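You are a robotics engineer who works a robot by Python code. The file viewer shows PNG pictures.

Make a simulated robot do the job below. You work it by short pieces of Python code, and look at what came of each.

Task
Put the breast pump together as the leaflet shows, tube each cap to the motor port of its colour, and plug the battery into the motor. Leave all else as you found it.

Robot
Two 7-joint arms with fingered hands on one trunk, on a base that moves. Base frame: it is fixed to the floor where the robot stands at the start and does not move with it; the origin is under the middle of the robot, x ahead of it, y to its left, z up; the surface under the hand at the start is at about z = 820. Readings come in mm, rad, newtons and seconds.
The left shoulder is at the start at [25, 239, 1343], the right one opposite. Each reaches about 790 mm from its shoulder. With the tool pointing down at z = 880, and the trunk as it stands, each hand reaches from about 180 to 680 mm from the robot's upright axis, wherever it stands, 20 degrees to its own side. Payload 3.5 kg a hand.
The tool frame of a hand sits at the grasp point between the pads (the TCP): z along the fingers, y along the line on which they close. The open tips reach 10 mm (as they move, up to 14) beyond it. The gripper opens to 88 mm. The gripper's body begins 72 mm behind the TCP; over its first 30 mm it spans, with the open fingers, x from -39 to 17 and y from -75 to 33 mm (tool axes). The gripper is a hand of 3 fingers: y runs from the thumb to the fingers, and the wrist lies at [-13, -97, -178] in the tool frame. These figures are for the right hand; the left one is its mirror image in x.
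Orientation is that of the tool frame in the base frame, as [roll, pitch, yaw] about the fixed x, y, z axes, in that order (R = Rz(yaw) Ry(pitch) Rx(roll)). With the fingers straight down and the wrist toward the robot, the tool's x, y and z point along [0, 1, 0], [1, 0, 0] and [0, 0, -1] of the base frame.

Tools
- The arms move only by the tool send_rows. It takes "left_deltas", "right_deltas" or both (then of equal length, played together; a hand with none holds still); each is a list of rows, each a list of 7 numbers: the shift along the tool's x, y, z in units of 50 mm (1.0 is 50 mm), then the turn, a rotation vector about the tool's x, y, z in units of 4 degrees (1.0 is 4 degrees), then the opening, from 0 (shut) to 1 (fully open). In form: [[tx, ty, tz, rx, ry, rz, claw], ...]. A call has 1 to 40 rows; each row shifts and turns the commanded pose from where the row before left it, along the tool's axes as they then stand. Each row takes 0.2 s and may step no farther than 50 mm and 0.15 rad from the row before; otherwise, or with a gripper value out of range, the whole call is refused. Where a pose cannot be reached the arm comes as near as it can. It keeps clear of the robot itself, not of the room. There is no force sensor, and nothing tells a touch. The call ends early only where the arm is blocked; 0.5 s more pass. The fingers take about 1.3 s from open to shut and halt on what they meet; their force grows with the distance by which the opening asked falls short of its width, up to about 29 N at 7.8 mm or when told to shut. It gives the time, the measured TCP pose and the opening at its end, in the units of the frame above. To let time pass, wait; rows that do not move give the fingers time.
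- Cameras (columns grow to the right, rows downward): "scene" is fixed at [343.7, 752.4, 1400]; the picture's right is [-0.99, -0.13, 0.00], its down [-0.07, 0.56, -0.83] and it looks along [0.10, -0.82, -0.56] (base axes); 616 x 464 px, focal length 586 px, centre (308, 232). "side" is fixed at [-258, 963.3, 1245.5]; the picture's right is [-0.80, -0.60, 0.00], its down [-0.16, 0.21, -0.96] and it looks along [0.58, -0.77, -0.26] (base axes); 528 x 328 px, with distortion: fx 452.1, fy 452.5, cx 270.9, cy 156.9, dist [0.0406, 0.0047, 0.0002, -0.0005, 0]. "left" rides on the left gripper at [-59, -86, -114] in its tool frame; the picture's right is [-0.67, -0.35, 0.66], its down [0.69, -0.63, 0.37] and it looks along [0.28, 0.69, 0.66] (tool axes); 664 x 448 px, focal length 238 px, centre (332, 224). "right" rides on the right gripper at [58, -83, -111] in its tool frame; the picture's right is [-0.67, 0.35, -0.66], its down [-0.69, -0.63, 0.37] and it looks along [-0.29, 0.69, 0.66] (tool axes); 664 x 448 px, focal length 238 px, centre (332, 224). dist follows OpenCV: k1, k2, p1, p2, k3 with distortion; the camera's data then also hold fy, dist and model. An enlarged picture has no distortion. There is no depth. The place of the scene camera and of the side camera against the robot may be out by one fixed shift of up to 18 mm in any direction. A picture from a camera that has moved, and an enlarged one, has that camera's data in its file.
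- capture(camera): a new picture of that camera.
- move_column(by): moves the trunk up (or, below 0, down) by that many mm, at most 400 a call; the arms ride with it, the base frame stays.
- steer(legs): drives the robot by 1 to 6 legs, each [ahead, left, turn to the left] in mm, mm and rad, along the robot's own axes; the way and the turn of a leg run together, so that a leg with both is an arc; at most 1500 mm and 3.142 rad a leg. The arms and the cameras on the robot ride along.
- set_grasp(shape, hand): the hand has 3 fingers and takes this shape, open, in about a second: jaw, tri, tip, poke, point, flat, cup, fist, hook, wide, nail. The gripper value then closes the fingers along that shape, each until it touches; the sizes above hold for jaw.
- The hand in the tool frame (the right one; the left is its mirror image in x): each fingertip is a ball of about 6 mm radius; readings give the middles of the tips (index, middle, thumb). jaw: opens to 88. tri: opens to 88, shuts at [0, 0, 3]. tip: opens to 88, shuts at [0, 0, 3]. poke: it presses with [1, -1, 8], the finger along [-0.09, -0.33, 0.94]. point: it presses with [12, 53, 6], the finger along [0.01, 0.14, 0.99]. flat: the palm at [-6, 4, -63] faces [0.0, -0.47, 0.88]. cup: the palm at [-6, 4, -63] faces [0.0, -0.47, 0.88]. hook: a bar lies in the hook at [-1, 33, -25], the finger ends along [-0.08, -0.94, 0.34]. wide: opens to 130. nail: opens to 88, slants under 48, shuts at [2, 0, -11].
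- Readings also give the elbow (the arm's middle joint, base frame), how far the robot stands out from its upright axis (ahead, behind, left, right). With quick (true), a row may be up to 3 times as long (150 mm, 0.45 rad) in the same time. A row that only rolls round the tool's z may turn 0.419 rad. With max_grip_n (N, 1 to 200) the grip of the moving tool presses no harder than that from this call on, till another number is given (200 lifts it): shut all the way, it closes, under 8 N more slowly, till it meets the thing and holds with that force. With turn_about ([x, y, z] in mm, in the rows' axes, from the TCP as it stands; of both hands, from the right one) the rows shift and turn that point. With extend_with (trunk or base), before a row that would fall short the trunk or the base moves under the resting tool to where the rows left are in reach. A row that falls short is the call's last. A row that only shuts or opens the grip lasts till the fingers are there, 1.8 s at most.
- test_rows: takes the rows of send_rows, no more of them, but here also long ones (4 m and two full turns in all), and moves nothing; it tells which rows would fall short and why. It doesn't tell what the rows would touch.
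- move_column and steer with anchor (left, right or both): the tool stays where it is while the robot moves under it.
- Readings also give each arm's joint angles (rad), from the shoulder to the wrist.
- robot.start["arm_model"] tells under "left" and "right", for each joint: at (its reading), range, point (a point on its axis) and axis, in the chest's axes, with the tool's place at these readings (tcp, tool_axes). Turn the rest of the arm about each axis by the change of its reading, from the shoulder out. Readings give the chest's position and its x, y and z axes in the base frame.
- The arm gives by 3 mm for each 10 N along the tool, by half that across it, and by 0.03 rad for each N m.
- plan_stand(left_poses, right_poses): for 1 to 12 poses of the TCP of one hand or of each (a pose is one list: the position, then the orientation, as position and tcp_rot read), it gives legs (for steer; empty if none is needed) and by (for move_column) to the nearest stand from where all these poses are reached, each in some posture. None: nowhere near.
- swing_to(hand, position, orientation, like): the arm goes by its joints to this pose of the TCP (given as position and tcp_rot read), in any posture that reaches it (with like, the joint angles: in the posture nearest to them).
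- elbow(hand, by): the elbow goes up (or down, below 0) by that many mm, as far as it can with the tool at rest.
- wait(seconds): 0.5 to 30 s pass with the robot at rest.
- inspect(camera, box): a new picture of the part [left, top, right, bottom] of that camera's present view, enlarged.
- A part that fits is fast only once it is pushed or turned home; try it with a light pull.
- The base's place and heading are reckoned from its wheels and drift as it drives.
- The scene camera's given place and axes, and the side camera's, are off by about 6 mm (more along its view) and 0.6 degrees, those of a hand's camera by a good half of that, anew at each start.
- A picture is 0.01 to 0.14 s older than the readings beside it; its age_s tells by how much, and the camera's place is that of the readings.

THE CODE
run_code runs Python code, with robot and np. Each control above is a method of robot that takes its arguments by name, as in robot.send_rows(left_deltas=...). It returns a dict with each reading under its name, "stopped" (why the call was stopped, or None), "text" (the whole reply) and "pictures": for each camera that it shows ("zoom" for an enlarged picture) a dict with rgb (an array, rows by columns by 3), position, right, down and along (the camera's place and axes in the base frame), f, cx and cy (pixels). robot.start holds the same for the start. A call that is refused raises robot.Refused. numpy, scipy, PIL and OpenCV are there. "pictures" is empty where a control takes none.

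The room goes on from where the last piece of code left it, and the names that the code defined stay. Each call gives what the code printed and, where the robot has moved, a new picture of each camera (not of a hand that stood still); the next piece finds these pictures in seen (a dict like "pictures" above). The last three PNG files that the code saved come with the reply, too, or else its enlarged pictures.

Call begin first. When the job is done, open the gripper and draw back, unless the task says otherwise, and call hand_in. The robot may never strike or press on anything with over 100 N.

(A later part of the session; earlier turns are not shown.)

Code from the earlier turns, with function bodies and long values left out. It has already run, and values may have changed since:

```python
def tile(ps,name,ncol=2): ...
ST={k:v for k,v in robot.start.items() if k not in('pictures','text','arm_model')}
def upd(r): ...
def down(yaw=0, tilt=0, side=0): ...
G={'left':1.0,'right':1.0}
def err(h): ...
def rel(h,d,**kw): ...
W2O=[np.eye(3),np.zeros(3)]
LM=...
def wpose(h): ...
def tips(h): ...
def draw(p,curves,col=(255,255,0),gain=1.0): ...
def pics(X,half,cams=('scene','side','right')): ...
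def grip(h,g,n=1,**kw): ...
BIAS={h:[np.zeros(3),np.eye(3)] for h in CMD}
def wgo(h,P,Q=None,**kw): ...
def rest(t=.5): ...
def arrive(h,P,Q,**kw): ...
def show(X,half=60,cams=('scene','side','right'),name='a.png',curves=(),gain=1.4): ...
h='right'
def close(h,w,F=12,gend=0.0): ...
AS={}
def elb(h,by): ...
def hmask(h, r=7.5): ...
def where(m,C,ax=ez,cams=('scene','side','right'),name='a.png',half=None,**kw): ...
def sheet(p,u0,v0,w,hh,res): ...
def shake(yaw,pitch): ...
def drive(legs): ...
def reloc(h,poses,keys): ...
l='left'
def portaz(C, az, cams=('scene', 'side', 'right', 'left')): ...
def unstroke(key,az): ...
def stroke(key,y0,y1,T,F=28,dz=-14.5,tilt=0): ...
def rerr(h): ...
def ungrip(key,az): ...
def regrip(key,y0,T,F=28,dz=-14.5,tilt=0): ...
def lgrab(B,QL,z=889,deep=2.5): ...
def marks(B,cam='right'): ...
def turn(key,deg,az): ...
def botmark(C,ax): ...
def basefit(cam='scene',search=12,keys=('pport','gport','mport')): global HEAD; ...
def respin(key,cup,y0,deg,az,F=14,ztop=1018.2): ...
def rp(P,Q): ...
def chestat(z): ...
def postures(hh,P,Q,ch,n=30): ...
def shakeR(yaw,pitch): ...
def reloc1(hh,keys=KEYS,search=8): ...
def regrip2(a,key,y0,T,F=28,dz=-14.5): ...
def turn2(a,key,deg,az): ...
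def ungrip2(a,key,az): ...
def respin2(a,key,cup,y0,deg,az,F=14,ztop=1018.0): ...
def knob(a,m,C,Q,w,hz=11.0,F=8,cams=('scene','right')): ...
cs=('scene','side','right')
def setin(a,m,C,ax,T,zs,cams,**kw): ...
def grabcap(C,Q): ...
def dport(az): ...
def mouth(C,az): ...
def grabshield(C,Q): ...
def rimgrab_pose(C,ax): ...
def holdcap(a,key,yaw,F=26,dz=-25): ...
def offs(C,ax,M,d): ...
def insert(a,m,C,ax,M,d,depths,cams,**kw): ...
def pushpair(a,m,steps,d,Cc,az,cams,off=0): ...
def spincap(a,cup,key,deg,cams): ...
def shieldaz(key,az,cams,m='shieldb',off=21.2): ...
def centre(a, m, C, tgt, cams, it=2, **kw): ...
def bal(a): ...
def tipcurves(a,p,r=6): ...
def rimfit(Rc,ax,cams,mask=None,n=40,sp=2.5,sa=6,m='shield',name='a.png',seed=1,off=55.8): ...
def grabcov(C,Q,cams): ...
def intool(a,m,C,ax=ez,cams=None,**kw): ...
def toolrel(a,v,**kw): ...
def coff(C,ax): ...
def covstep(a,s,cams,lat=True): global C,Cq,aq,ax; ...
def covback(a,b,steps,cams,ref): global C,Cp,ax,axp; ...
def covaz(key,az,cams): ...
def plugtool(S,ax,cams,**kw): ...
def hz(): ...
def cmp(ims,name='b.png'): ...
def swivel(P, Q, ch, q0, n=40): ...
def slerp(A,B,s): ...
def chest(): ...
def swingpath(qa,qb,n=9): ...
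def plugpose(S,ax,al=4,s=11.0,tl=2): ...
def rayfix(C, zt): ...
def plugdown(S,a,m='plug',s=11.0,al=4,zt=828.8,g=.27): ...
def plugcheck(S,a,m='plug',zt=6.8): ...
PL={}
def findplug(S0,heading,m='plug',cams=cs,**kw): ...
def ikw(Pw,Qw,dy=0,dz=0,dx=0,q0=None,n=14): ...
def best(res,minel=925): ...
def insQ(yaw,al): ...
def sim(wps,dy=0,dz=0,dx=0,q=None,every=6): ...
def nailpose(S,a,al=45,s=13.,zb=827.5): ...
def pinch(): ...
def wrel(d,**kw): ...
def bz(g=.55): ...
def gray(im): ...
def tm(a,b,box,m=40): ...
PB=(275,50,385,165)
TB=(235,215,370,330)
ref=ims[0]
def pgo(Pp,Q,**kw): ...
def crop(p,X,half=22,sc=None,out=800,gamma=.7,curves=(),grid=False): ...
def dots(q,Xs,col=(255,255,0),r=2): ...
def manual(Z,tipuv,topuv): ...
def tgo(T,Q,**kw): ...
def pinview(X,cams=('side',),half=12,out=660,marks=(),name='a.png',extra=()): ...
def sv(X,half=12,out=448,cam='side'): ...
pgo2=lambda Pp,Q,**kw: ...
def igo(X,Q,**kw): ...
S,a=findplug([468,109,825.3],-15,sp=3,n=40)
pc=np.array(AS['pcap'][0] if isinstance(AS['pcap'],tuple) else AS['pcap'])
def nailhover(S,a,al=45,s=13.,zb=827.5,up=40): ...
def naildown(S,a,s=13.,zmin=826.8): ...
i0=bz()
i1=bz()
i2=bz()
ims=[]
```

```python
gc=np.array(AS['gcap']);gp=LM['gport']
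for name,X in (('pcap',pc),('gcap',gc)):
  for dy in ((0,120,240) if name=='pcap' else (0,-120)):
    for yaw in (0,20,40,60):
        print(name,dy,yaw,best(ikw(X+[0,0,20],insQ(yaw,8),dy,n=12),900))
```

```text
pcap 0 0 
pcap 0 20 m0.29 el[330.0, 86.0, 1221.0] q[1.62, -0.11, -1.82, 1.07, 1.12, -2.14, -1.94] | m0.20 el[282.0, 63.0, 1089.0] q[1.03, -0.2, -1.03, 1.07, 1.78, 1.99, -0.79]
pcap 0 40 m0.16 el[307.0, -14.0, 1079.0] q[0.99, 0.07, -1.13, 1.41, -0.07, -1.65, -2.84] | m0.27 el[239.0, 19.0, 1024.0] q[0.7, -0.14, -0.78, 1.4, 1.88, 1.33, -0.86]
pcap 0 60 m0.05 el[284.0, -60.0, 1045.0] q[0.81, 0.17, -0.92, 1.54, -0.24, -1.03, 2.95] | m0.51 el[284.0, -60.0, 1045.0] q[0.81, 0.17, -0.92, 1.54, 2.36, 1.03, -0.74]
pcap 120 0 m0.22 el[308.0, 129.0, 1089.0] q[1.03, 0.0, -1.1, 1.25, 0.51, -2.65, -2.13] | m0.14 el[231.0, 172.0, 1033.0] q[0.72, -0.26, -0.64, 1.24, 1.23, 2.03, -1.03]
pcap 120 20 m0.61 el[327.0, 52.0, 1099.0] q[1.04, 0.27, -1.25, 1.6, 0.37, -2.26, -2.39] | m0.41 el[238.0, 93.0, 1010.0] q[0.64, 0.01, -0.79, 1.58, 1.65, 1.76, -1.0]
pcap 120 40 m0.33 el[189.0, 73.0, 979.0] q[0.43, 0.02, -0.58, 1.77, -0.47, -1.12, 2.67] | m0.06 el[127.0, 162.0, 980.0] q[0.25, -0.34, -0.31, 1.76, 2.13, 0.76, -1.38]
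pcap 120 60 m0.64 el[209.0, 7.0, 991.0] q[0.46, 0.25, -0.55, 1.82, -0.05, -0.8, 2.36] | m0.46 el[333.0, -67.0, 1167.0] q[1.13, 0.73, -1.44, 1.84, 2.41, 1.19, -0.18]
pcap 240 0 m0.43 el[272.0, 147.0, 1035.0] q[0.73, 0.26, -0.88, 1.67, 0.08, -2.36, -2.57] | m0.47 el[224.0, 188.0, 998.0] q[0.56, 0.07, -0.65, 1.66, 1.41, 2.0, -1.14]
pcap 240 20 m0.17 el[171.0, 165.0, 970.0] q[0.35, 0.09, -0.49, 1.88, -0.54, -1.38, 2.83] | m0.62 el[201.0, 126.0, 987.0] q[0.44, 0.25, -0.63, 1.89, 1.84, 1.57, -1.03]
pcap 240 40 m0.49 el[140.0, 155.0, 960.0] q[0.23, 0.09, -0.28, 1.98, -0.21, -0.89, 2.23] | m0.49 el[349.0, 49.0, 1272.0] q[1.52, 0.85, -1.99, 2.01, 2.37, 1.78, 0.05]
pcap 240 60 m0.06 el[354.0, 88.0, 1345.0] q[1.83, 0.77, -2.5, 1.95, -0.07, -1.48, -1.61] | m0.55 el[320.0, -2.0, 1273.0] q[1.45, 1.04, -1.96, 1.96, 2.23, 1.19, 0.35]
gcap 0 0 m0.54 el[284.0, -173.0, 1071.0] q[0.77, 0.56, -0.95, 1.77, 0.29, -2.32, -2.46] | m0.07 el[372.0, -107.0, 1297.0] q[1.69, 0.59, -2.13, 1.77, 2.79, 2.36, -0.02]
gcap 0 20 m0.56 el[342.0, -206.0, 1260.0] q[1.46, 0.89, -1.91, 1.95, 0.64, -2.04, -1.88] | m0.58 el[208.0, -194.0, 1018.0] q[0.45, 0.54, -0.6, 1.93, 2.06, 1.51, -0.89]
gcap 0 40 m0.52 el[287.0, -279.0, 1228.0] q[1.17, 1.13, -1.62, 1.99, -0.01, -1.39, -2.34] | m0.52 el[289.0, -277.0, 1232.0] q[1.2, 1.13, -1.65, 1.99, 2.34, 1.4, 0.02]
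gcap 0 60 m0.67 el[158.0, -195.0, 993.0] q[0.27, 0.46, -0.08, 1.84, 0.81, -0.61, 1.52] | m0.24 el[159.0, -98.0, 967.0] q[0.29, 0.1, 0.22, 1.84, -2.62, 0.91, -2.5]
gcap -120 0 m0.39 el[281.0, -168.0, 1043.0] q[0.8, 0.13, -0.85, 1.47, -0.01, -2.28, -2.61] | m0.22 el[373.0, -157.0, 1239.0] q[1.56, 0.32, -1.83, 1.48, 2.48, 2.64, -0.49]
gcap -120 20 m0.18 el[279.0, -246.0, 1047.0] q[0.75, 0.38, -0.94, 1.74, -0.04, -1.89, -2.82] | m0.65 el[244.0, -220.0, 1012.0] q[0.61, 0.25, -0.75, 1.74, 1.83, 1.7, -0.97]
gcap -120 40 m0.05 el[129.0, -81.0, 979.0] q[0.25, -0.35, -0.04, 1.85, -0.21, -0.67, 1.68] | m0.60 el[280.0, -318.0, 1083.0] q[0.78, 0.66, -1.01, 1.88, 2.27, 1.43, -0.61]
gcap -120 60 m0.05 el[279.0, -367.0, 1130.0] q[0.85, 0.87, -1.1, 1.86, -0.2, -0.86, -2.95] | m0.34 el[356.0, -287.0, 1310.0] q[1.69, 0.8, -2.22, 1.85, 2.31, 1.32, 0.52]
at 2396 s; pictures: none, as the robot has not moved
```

```python
grip(h,.3,2)
wgo(h,[430,100,950],down(-5,0,0),step=16,astep=4)
for k,S0,hd in (('D',[463,90,825.3],-20),('A',[373,107,825.3],-10),('B',[403,110,825.3],5)):
    PL[k]=findplug(S0,hd,sp=3,n=40,name=k.lower()+'.png' if k!='D' else 'c.png')
for dy in (120,180):
  for yaw in (65,80):
    print(dy,yaw);Qb=insQ(yaw,8)
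    sim([([465,105,832],down(-20,0,-8)),([375,120,845],down(-12,0,-8)),([375,120,838],down(-12,-20,-8)),([440,120,900],down(-12,0,0)),([465,130,960],insQ(yaw,45)),([490,150,1030],Qb),([560,200,1095],Qb),(pc+[0,0,40],Qb),(pc+[0,0,8],Qb)],dy)
```

```text
right width 26.3 [[1.1, 18.8, -11.4], [-6.6, -2.4, -39.9], [0.9, -19.0, -11.8]]
right at [430.7  97.2 950.3] err [-0.59 -0.05  0.46] [-0.08 -0.    0.03] w 26.3 elb [223.1, -144.8, 1006.2]
plug score 158/244 C [466.41  85.2  825.39] ax [-16.83 -73.16   0.24]
plug score 136/239 C [373.78 107.61 825.38] ax [-11.06 -78.94   0.02]
plug score 141/237 C [407.84 110.27 825.6 ] ax [  9.   -80.51  -3.  ]
120 65
  P [465, 105, 832] q [0.46, 0.57, -0.83, 1.79, 0.65, -1.92, 1.89] el [206.0, -80.0, 1020.0] minmargin 0.42 minel 1010
  P [375, 120, 845] q [0.28, 0.63, -0.9, 2.12, 0.6, -2.05, 1.93] el [153.0, -104.0, 1008.0] minmargin 0.39 minel 1008
  P [375, 120, 838] q [0.35, 0.58, -0.73, 1.98, 1.07, -2.16, 1.82] el [176.0, -90.0, 1009.0] minmargin 0.41 minel 1008
  P [440, 120, 900] q [0.39, 0.66, -0.7, 2.1, 0.77, -1.95, 1.81] el [187.0, -108.0, 1026.0] minmargin 0.41 minel 1011
  P [465, 130, 960] q [0.12, 0.73, -0.43, 2.2, 0.55, -1.16, 1.92] el [112.0, -142.0, 1022.0] minmargin 0.31 minel 1022
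  P [490, 150, 1030] q [0.02, 0.59, -0.31, 2.09, 0.41, -0.43, 1.86] el [82.0, -114.0, 997.0] minmargin 0.32 minel 997
  P [560, 200, 1095] q [0.33, 0.48, -0.32, 1.99, 0.48, -0.7, 1.95] el [178.0, -72.0, 1001.0] minmargin 0.43 minel 994
  P [572.0, 306.0, 1092.0] q [0.44, 0.16, -0.4, 1.84, 0.23, -0.77, 1.97] el [201.0, 27.0, 985.0] minmargin 0.54 minel 985
  P [572.0, 306.0, 1060.0] q [0.4, 0.16, -0.42, 1.77, 0.16, -0.65, 1.95] el [189.0, 26.0, 980.0] minmargin 0.56 minel 980
120 80
  P [465, 105, 832] q [0.46, 0.57, -0.83, 1.79, 0.65, -1.92, 1.89] el [206.0, -80.0, 1020.0] minmargin 0.42 minel 1010
  P [375, 120, 845] q [0.28, 0.63, -0.9, 2.12, 0.6, -2.05, 1.93] el [153.0, -104.0, 1008.0] minmargin 0.39 minel 1008
  P [375, 120, 838] q [0.35, 0.58, -0.73, 1.98, 1.07, -2.16, 1.82] el [176.0, -90.0, 1009.0] minmargin 0.41 minel 1008
  P [440, 120, 900] q [0.39, 0.66, -0.7, 2.1, 0.77, -1.95, 1.81] el [187.0, -108.0, 1026.0] minmargin 0.41 minel 1011
  P [465, 130, 960] q [0.17, 0.86, -0.42, 2.11, 0.86, -0.91, 1.53] el [126.0, -169.0, 1051.0] minmargin 0.35 minel 1029
  P [490, 150, 1030] q [0.21, 0.93, -0.52, 1.96, 1.21, -0.11, 1.2] el [135.0, -180.0, 1067.0] minmargin 0.42 minel 1051
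  P [560, 200, 1095] q [0.44, 0.68, -0.39, 1.85, 1.11, -0.48, 1.44] el [203.0, -117.0, 1043.0] minmargin 0.56 minel 1042
  P [572.0, 306.0, 1092.0] q [0.53, 0.33, -0.41, 1.74, 0.79, -0.62, 1.56] el [230.0, -16.0, 1009.0] minmargin 0.67 minel 1009
  P [572.0, 306.0, 1060.0] q [0.5, 0.34, -0.45, 1.68, 0.79, -0.51, 1.49] el [222.0, -19.0, 1005.0] minmargin 0.73 minel 1005
180 65
  P [465, 105, 832] q [0.39, 0.72, -0.77, 1.84, 0.65, -1.77, 1.8] el [187.0, -63.0, 1037.0] minmargin 0.41 minel 1010
  P [375, 120, 845] q [0.21, 0.82, -0.82, 2.17, 0.59, -1.86, 1.83] el [133.0, -93.0, 1038.0] minmargin 0.34 minel 1036
  P [375, 120, 838] q [0.32, 0.79, -0.72, 2.02, 1.09, -1.96, 1.72] el [166.0, -84.0, 1044.0] minmargin 0.36 minel 1038
  P [440, 120, 900] q [0.32, 0.85, -0.64, 2.14, 0.79, -1.76, 1.72] el [165.0, -98.0, 1056.0] minmargin 0.38 minel 1046
  P [465, 130, 960] q [0.02, 0.87, -0.3, 2.17, 0.67, -0.98, 1.8] el [88.0, -118.0, 1052.0] minmargin 0.33 minel 1052
  P [490, 150, 1030] q [-0.04, 0.76, -0.22, 2.05, 0.66, -0.28, 1.68] el [69.0, -95.0, 1027.0] minmargin 0.35 minel 1027
  P [560, 200, 1095] q [0.27, 0.62, -0.23, 1.98, 0.68, -0.6, 1.82] el [159.0, -54.0, 1017.0] minmargin 0.46 minel 1015
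  P [572.0, 306.0, 1092.0] q [0.38, 0.28, -0.31, 1.91, 0.42, -0.75, 1.86] el [188.0, 46.0, 985.0] minmargin 0.53 minel 985
  P [572.0, 306.0, 1060.0] q [0.34, 0.28, -0.34, 1.84, 0.38, -0.63, 1.81] el [176.0, 46.0, 980.0] minmargin 0.63 minel 980
180 80
  P [465, 105, 832] q [0.39, 0.72, -0.77, 1.84, 0.65, -1.77, 1.8] el [187.0, -63.0, 1037.0] minmargin 0.41 minel 1010
  P [375, 120, 845] q [0.21, 0.82, -0.82, 2.17, 0.59, -1.86, 1.83] el [133.0, -93.0, 1038.0] minmargin 0.34 minel 1036
  P [375, 120, 838] q [0.32, 0.79, -0.72, 2.02, 1.09, -1.96, 1.72] el [166.0, -84.0, 1044.0] minmargin 0.36 minel 1038
  P [440, 120, 900] q [0.32, 0.85, -0.64, 2.14, 0.79, -1.76, 1.72] el [165.0, -98.0, 1056.0] minmargin 0.38 minel 1046
  P [465, 130, 960] q [0.09, 1.03, -0.36, 2.06, 1.03, -0.71, 1.36] el [107.0, -144.0, 1090.0] minmargin 0.36 minel 1061
  P [490, 150, 1030] q [0.06, 0.87, -0.25, 1.89, 2.04, -0.37, 0.46] el [98.0, -117.0, 1053.0] minmargin 0.47 minel 1053
  P [560, 200, 1095] q [0.65, 1.16, -0.86, 1.83, 1.81, 0.07, 0.86] el [216.0, -137.0, 1163.0] minmargin 0.63 minel 1061
  P [572.0, 306.0, 1092.0] q [1.11, 1.02, -1.39, 1.81, 2.24, 0.47, 0.4] el [300.0, -79.0, 1205.0] minmargin 0.62 minel 1183
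  P [572.0, 306.0, 1060.0] q [1.02, 0.96, -1.35, 1.75, 2.12, 0.45, 0.45] el [295.0, -74.0, 1176.0] minmargin 0.66 minel 1176
at 2401 s; pictures: scene, right, side, c.png, a.png, b.png
```

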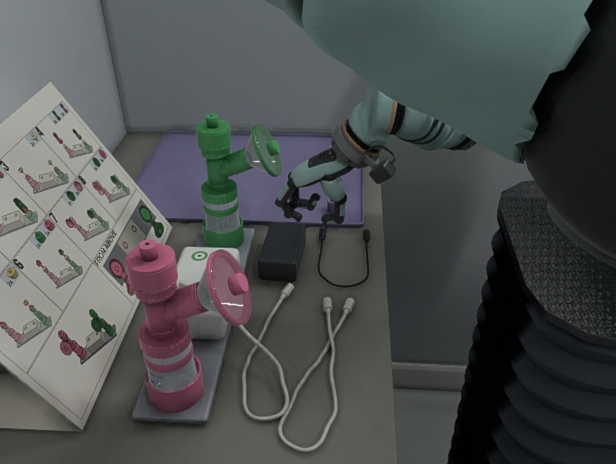

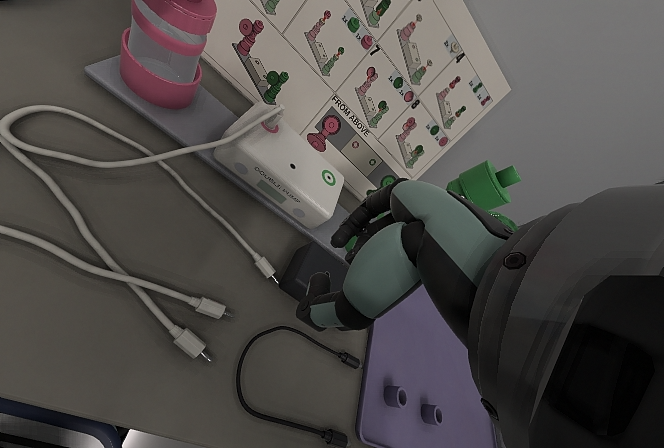

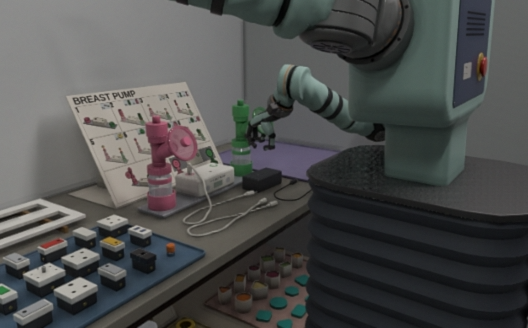

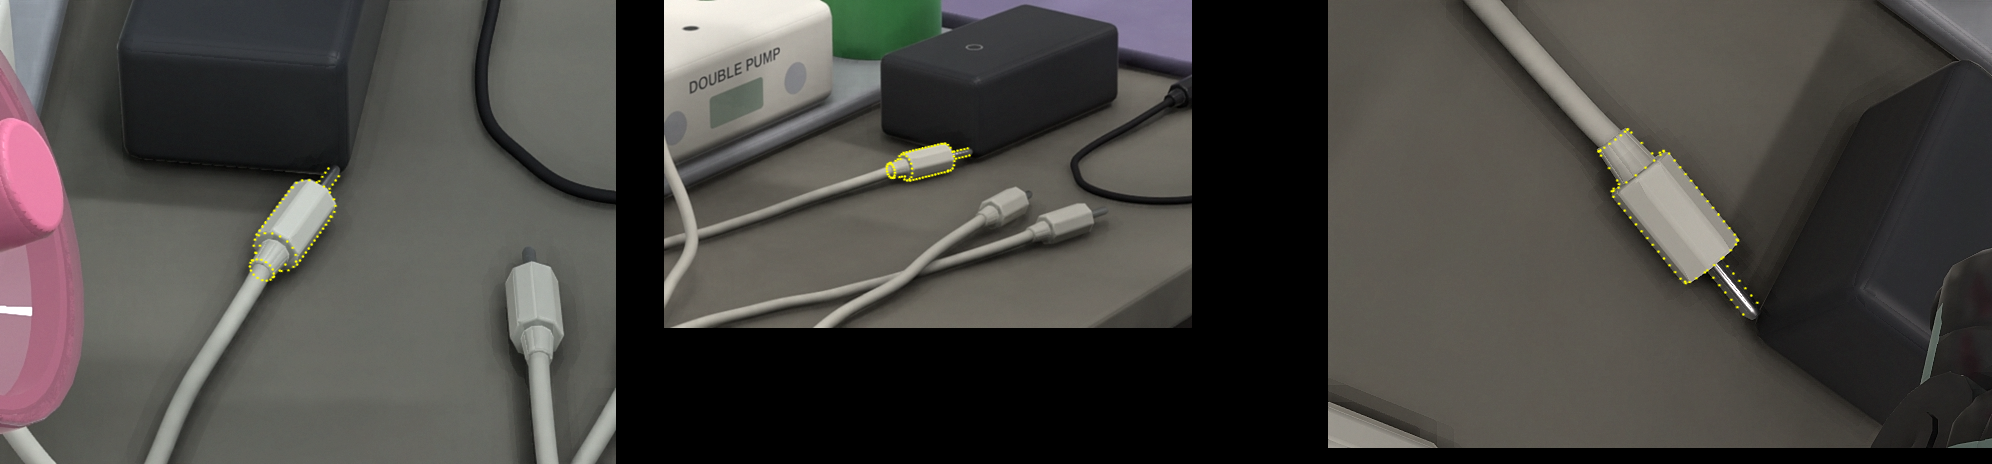

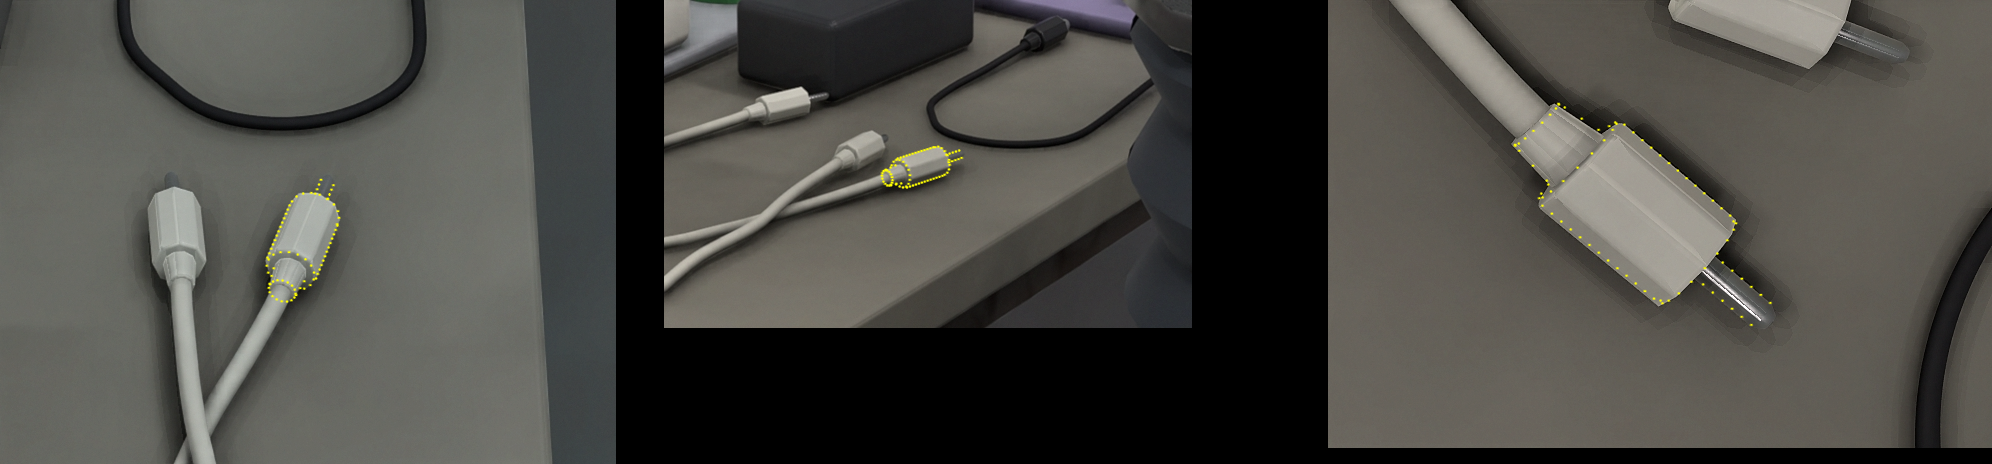

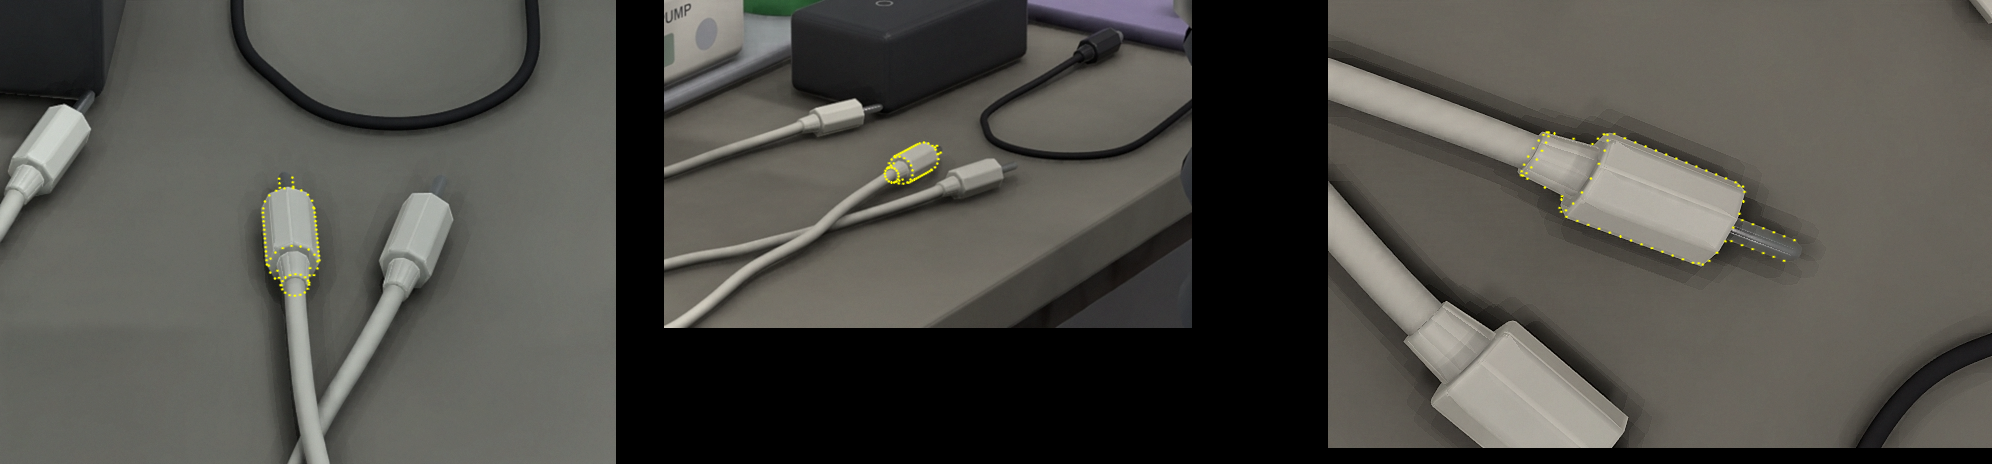

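```python
rel(l,[0,-110,10],quiet=True,step=25);elb(l,90)
wgo(h,[430,20,960],down(0,0,0),step=16,astep=4)
print(LM.keys())
drive([[0,120,0]])
print(wpose(h)[0])
```

```text
elbow [272.2, 520.4, 1443.8] [2.124, 0.948, -1.784, 1.585, 0.581, -1.199, 2.199] (array([1.85, 2.35, 0.96]), array([-0.08,  0.38, -0.01]))
right at [429.8  15.3 959. ] err [-1.58 -1.95 -0.84] [-0.14 -0.25  0.13] w 26.3 elb [200.7, -232.8, 1036.0]
dict_keys(['pport', 'gport', 'mport', 'bat', 'pcap', 'gcap', 'w1', 'w2', 'y1', 'y2'])
base [14.5, 287.7, 0.048] None
[425.47 139.87 959.8 ]
at 2408 s; pictures: scene, right, left, side
```

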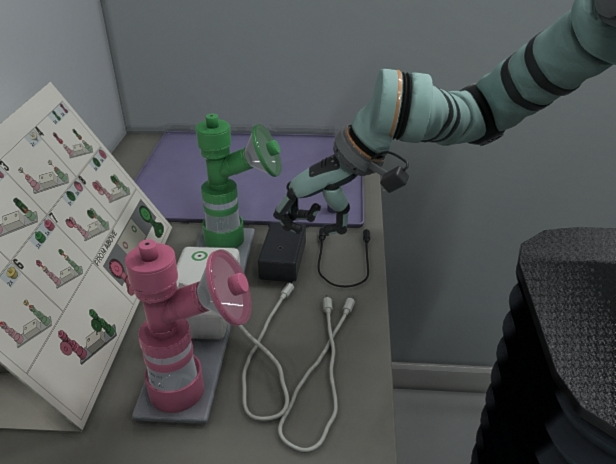

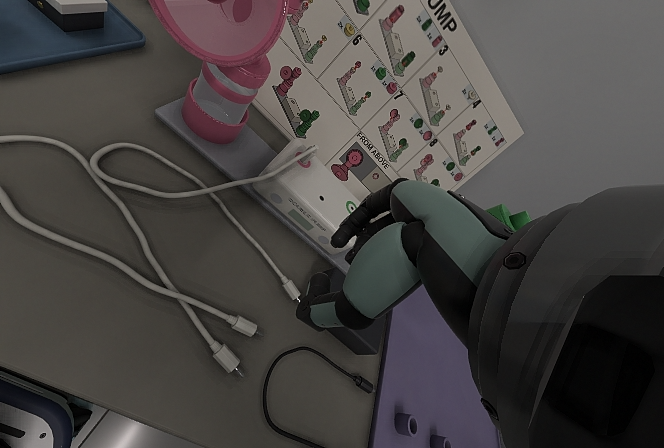

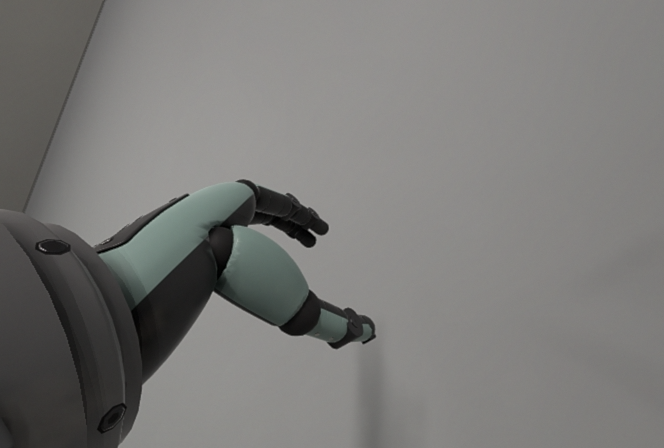

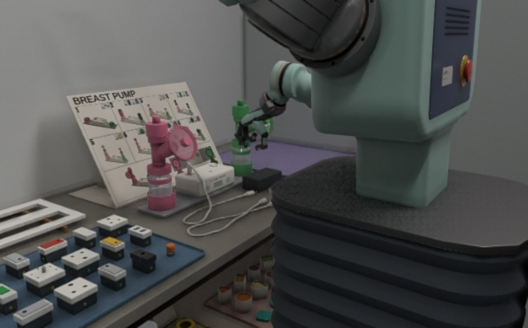

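```python
wgo(h,[410,70,950],down(-12,0,0),step=16,astep=4)
upd(robot.set_grasp(shape='tri',hand='right'));G[h]=1.0;grip(h,.25,2);rest()
old=[W2O[0].copy(),W2O[1].copy()];print(old[1])
reloc1(h,['gport','mport','bat','gcap'])
for k in 'DA':
    S,a=PL[k];C2,_=where('plug',S,a,cams=('right',),mask=hmask(h),half=24,n=16,sp=1.5,tilt=False,fixz=True,shift=False,ranges=(2,1.3,1,.6),name=k.lower()+'.png');print(C2-S)
```

```text
right at [410.4  72.  949.4] err [-0.11  2.39 -0.6 ] [ 0.14 -0.18  0.26] w 26.3 elb [153.6, -143.8, 1041.7]
right width 23.8 [[7.3, 17.3, 2.9], [-6.9, 16.9, 2.9], [0.3, -17.9, 2.1]]
[-0.59  0.85  0.  ]
pnp right ['gport', 'mport'] [-0.13 -0.4  -0.83] [-0.02  0.01  0.02] res 0.0
W2O -0.04533226813091638 [-0.69  0.32  0.  ]
plug score 49/75 C [466.8   84.75 825.39] ax [-16.83 -73.16   0.24]
[ 0.38 -0.45  0.  ]
plug score 46/80 C [373.74 106.99 825.38] ax [-11.06 -78.94   0.02]
[-0.04 -0.62  0.  ]
at 2414 s; pictures: scene, right, side, d.png, a.png
```

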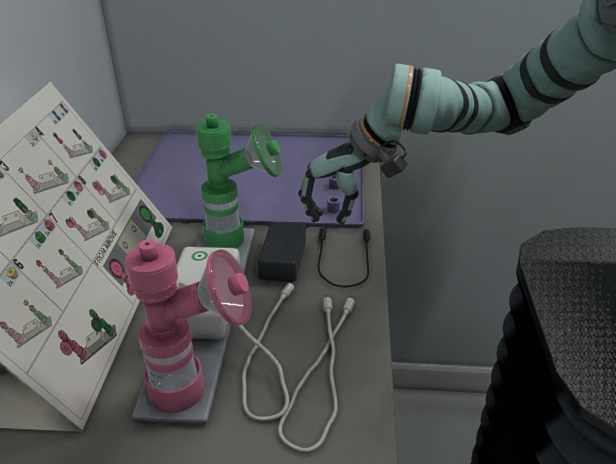

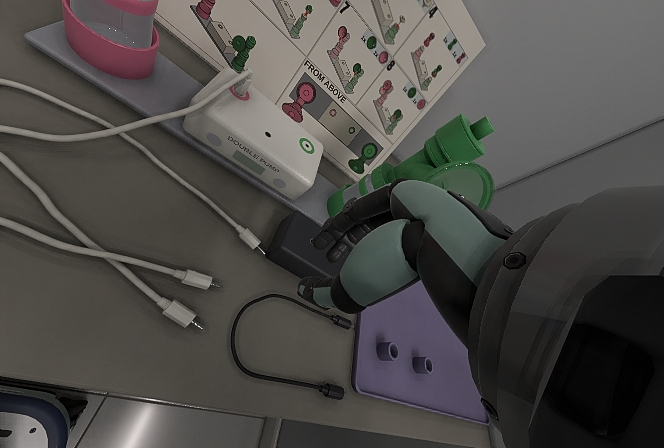

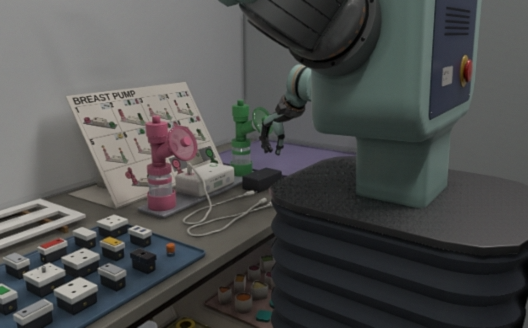

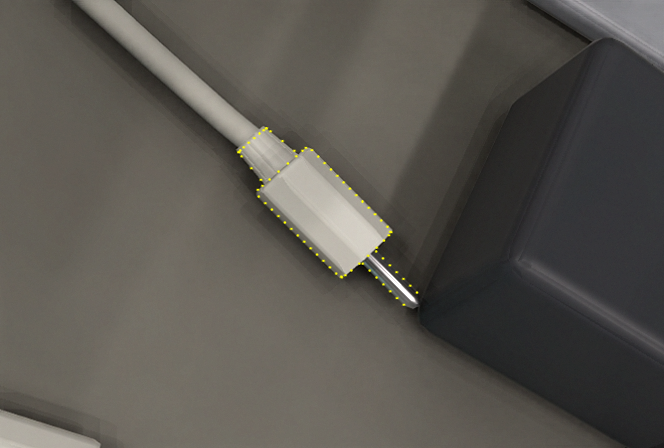

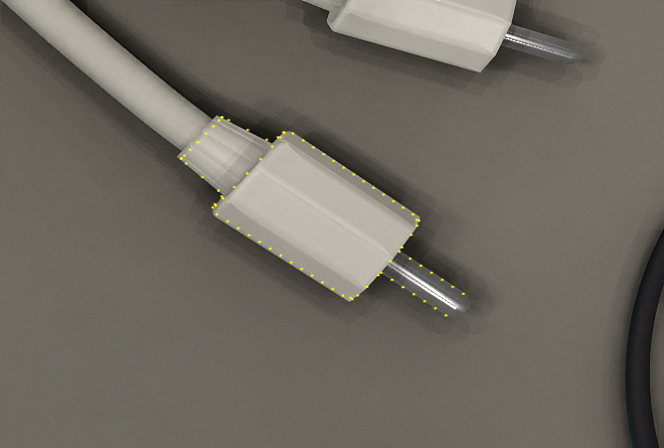

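```python
S,a=PL['D'];Q=down(-12,0,-8);Pg=S-11.8*a-Q@np.array([0,0,3.]);Pg[2]=832.3
wgo(h,Pg+[0,6,55],Q,step=14,quiet=True);arrive(h,Pg+[0,3,14],Q,step=8)
ps=pics(Pg+[0,0,15],45,cs);tile([draw(q,tipcurves(h,q),gain=2) for q in ps if q is not None],'c.png',3)
```

```text
right arrived [470.49 100.34 846.7 ] off [0.57 0.45 0.4 ] [-0.21 -0.34  0.22] elb [196.5, -89.7, 1024.2]
at 2419 s; pictures: scene, right, side, c.png
```

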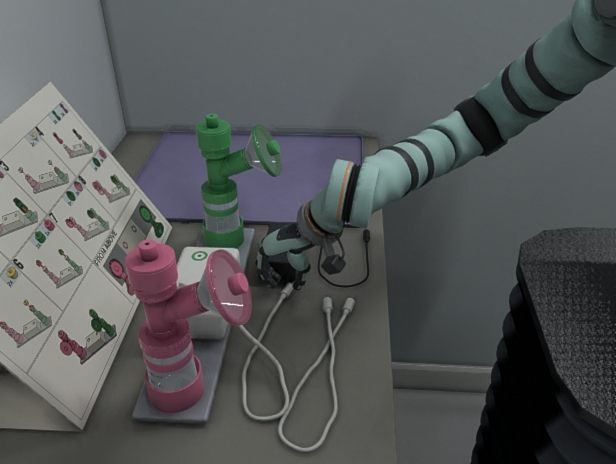

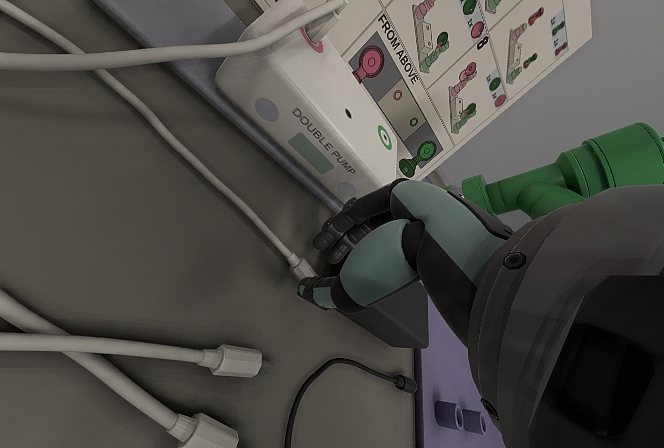

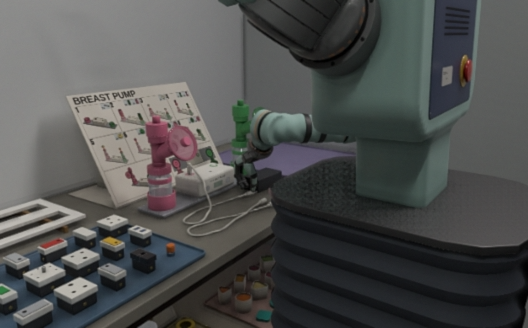

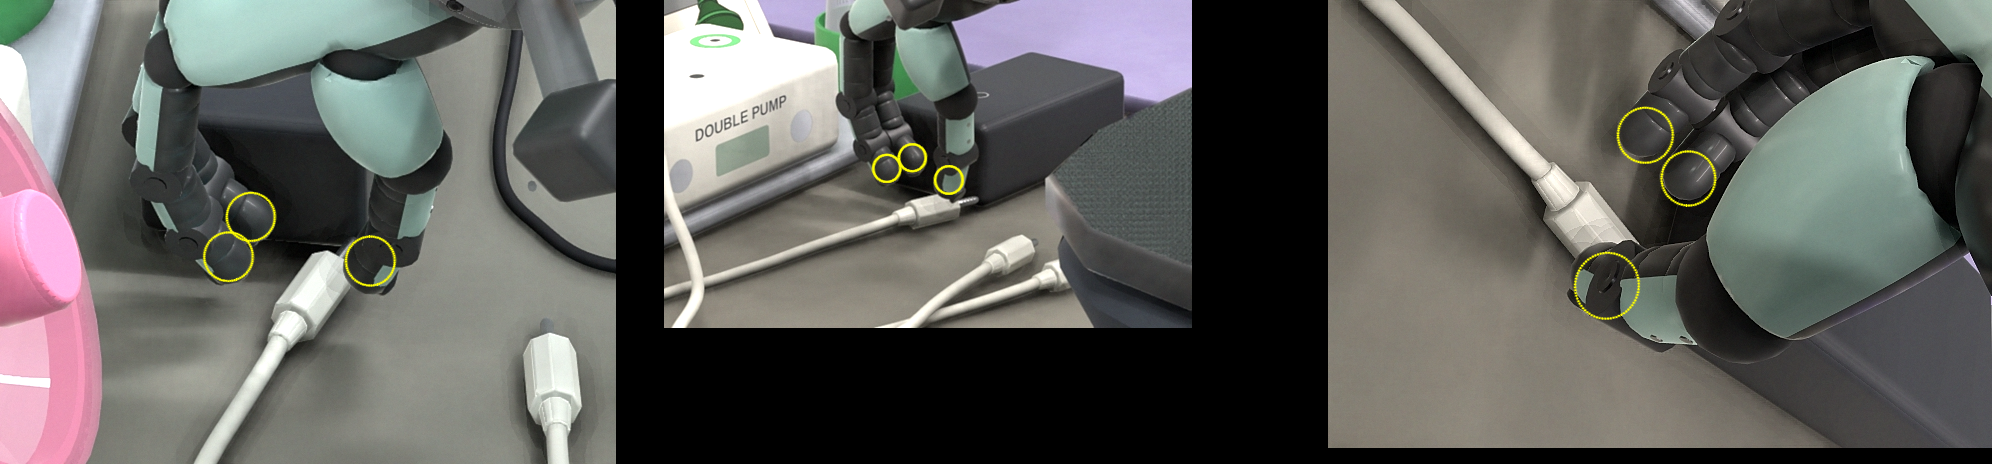

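```python
wrel([-.5,-3,-10],step=3);wrel([0,0,-4.4],step=2);print(wpose(h)[0],err(h)[0]-BIAS[h][0],tips(h)[:,2]);i0=bz()
close(h,11.5,F=6);i1=bz()
wrel([0,0,2],step=2);wrel([-6,22,0],step=5);i2=bz();print(ST['right_width'])
tile([i0,i1,i2],'b.png',3)
```

```text
[469.09  98.05 833.3 ] [-0.62  0.92  1.2 ] [829.51 831.52 831.73]
right closed 11.2 [[8.1, 10.9, 3.7], [-7.6, 9.8, 2.2], [0.3, -9.9, 2.6]]
10.9
at 2427 s; pictures: scene, right, side, b.png
```

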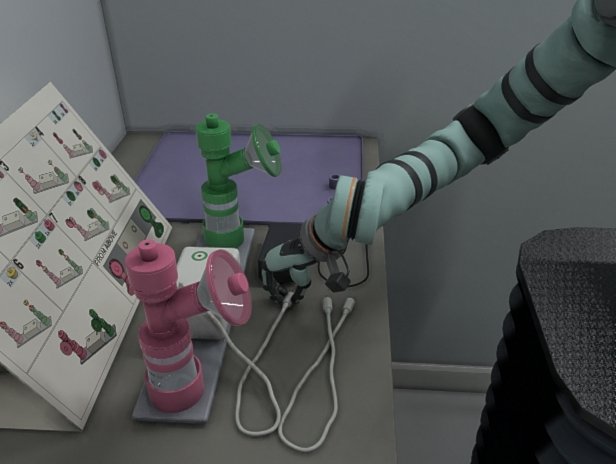

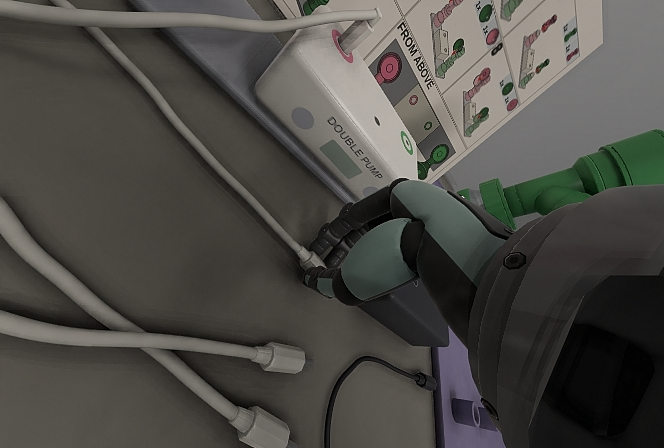

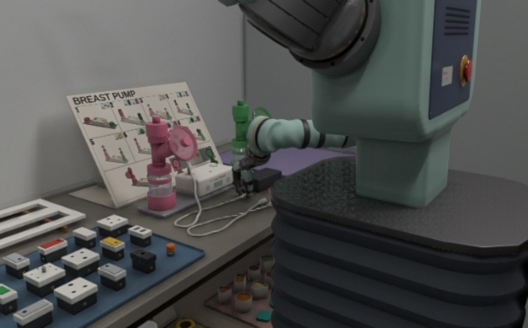

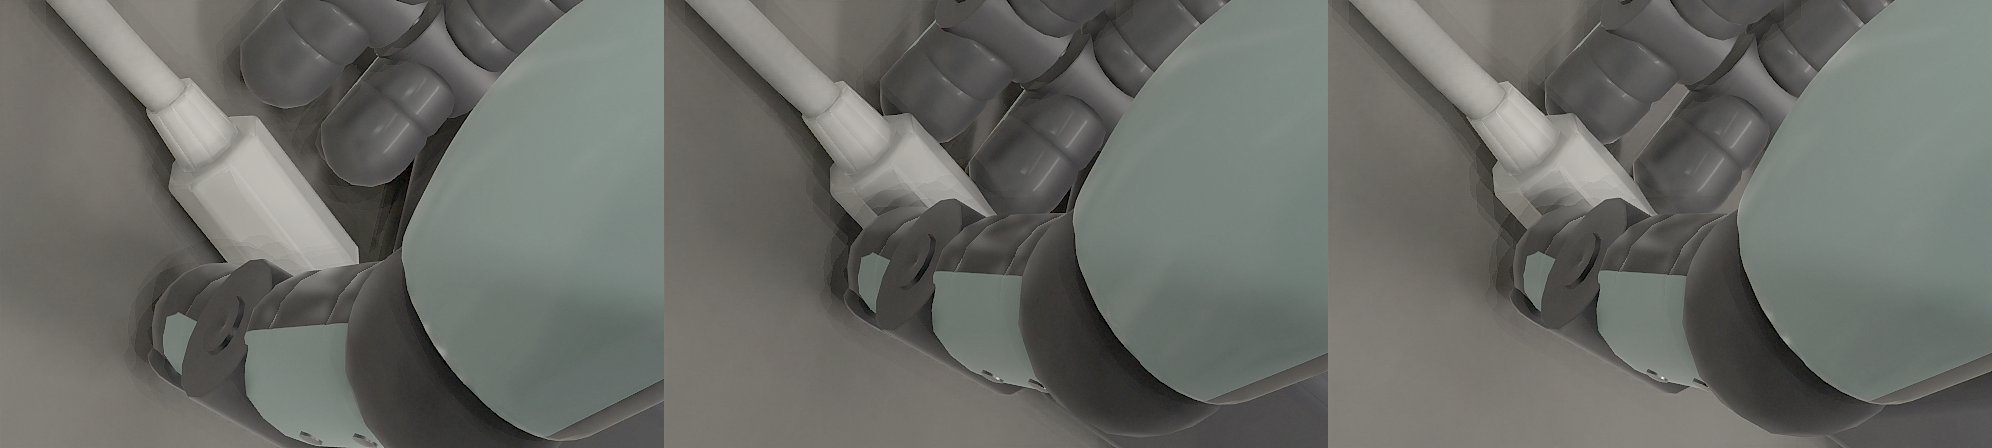

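```python
SA,aA=PL['A'];Q=down(-12,0,-6)
p,R=wpose(h);wgo(h,[p[0],p[1],852],Q,step=6,quiet=True)
Pa=SA-11*aA;Pa[2]=850
wgo(h,Pa,Q,step=8,quiet=True);rest();i1=bz();print(ST['right_width'],wpose(h)[0],Pa)
p,R=wpose(h);ax0=Q@np.array([-1,0,.14]);S0=p+R@np.array([-11.3,0,8.3])
C1,a1=where('plug',S0,ax0,cams=('scene','right'),mask=hmask(h),half=24,n=24,sp=1,sa=3,ranges=(2,1.3,1,.6));print(R.T@(C1-p),R.T@a1)
tile([i2,i1],'b.png',2)
```

```text
11.4 [376.7  119.02 849.5 ] [375.89 118.4  850.  ]
plug score 41/92 C [371.42 109.04 846.67] ax [-18.12 -71.13   5.11]
[-10.5   -3.1    3.95] [-0.99 -0.11  0.02]
at 2432 s; pictures: scene, right, side, a.png, b.png
```

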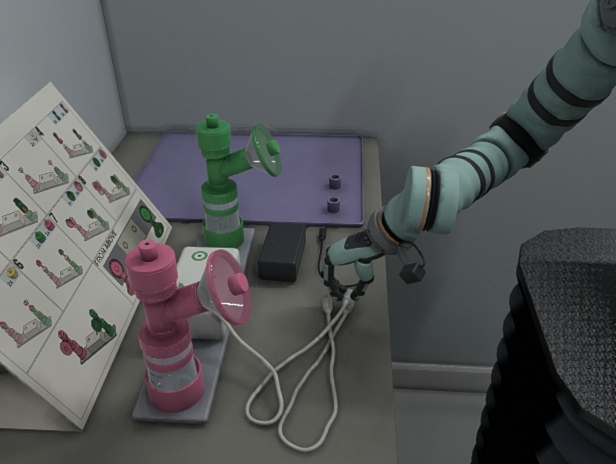

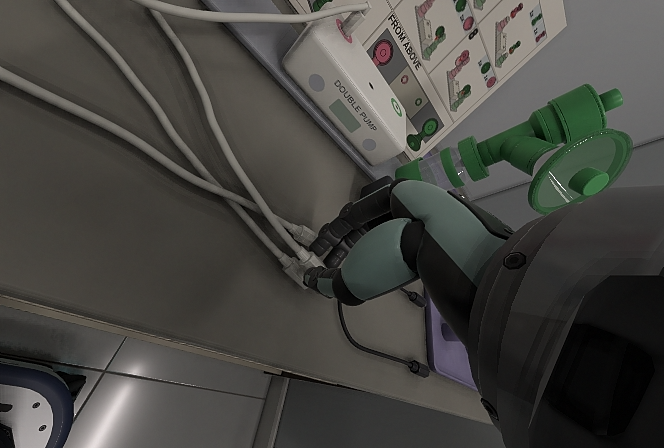

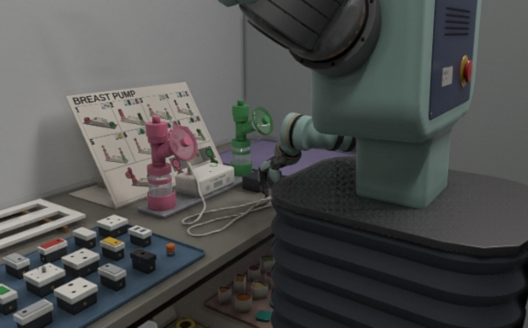

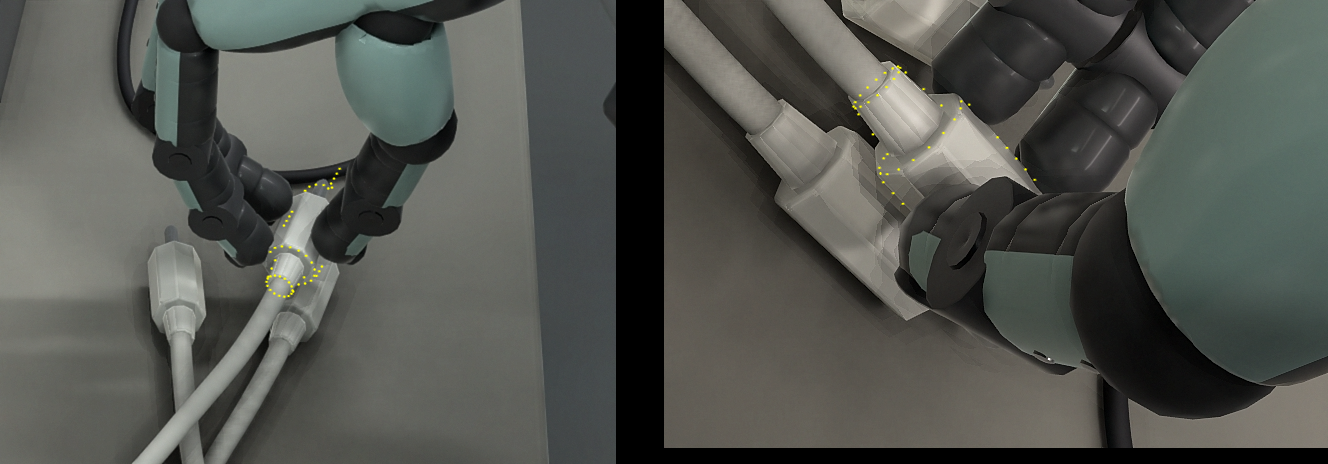

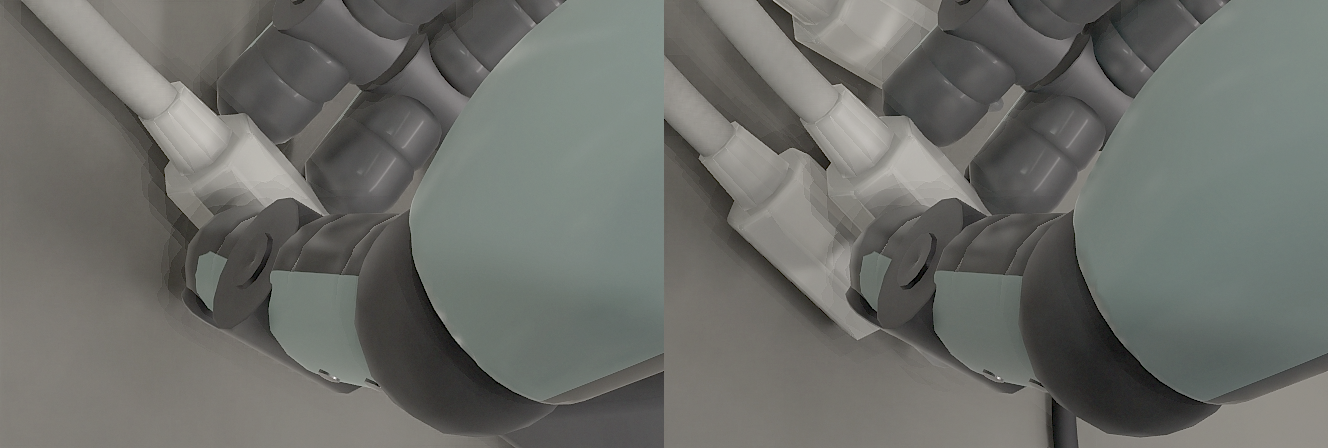

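```python
X=SA-11*aA+[0,0,11];ims=[];e0=err(h)[0]
for dz in (-3,-2,-1.3):
    wrel([0,0,dz],step=2);print(wpose(h)[0],err(h)[0]-e0);ims+=[sv(X,24,out=600,cam='scene'),bz()]
tile(ims[::2]+ims[1::2],'b.png',3)
```

```text
[376.81 119.22 847.3 ] [0.1 0.2 0.8]
[376.71 120.42 846.1 ] [0.  1.4 1.6]
[376.51 119.22 844.5 ] [-0.2  0.2  1.3]
at 2435 s; pictures: scene, right, side, b.png
```

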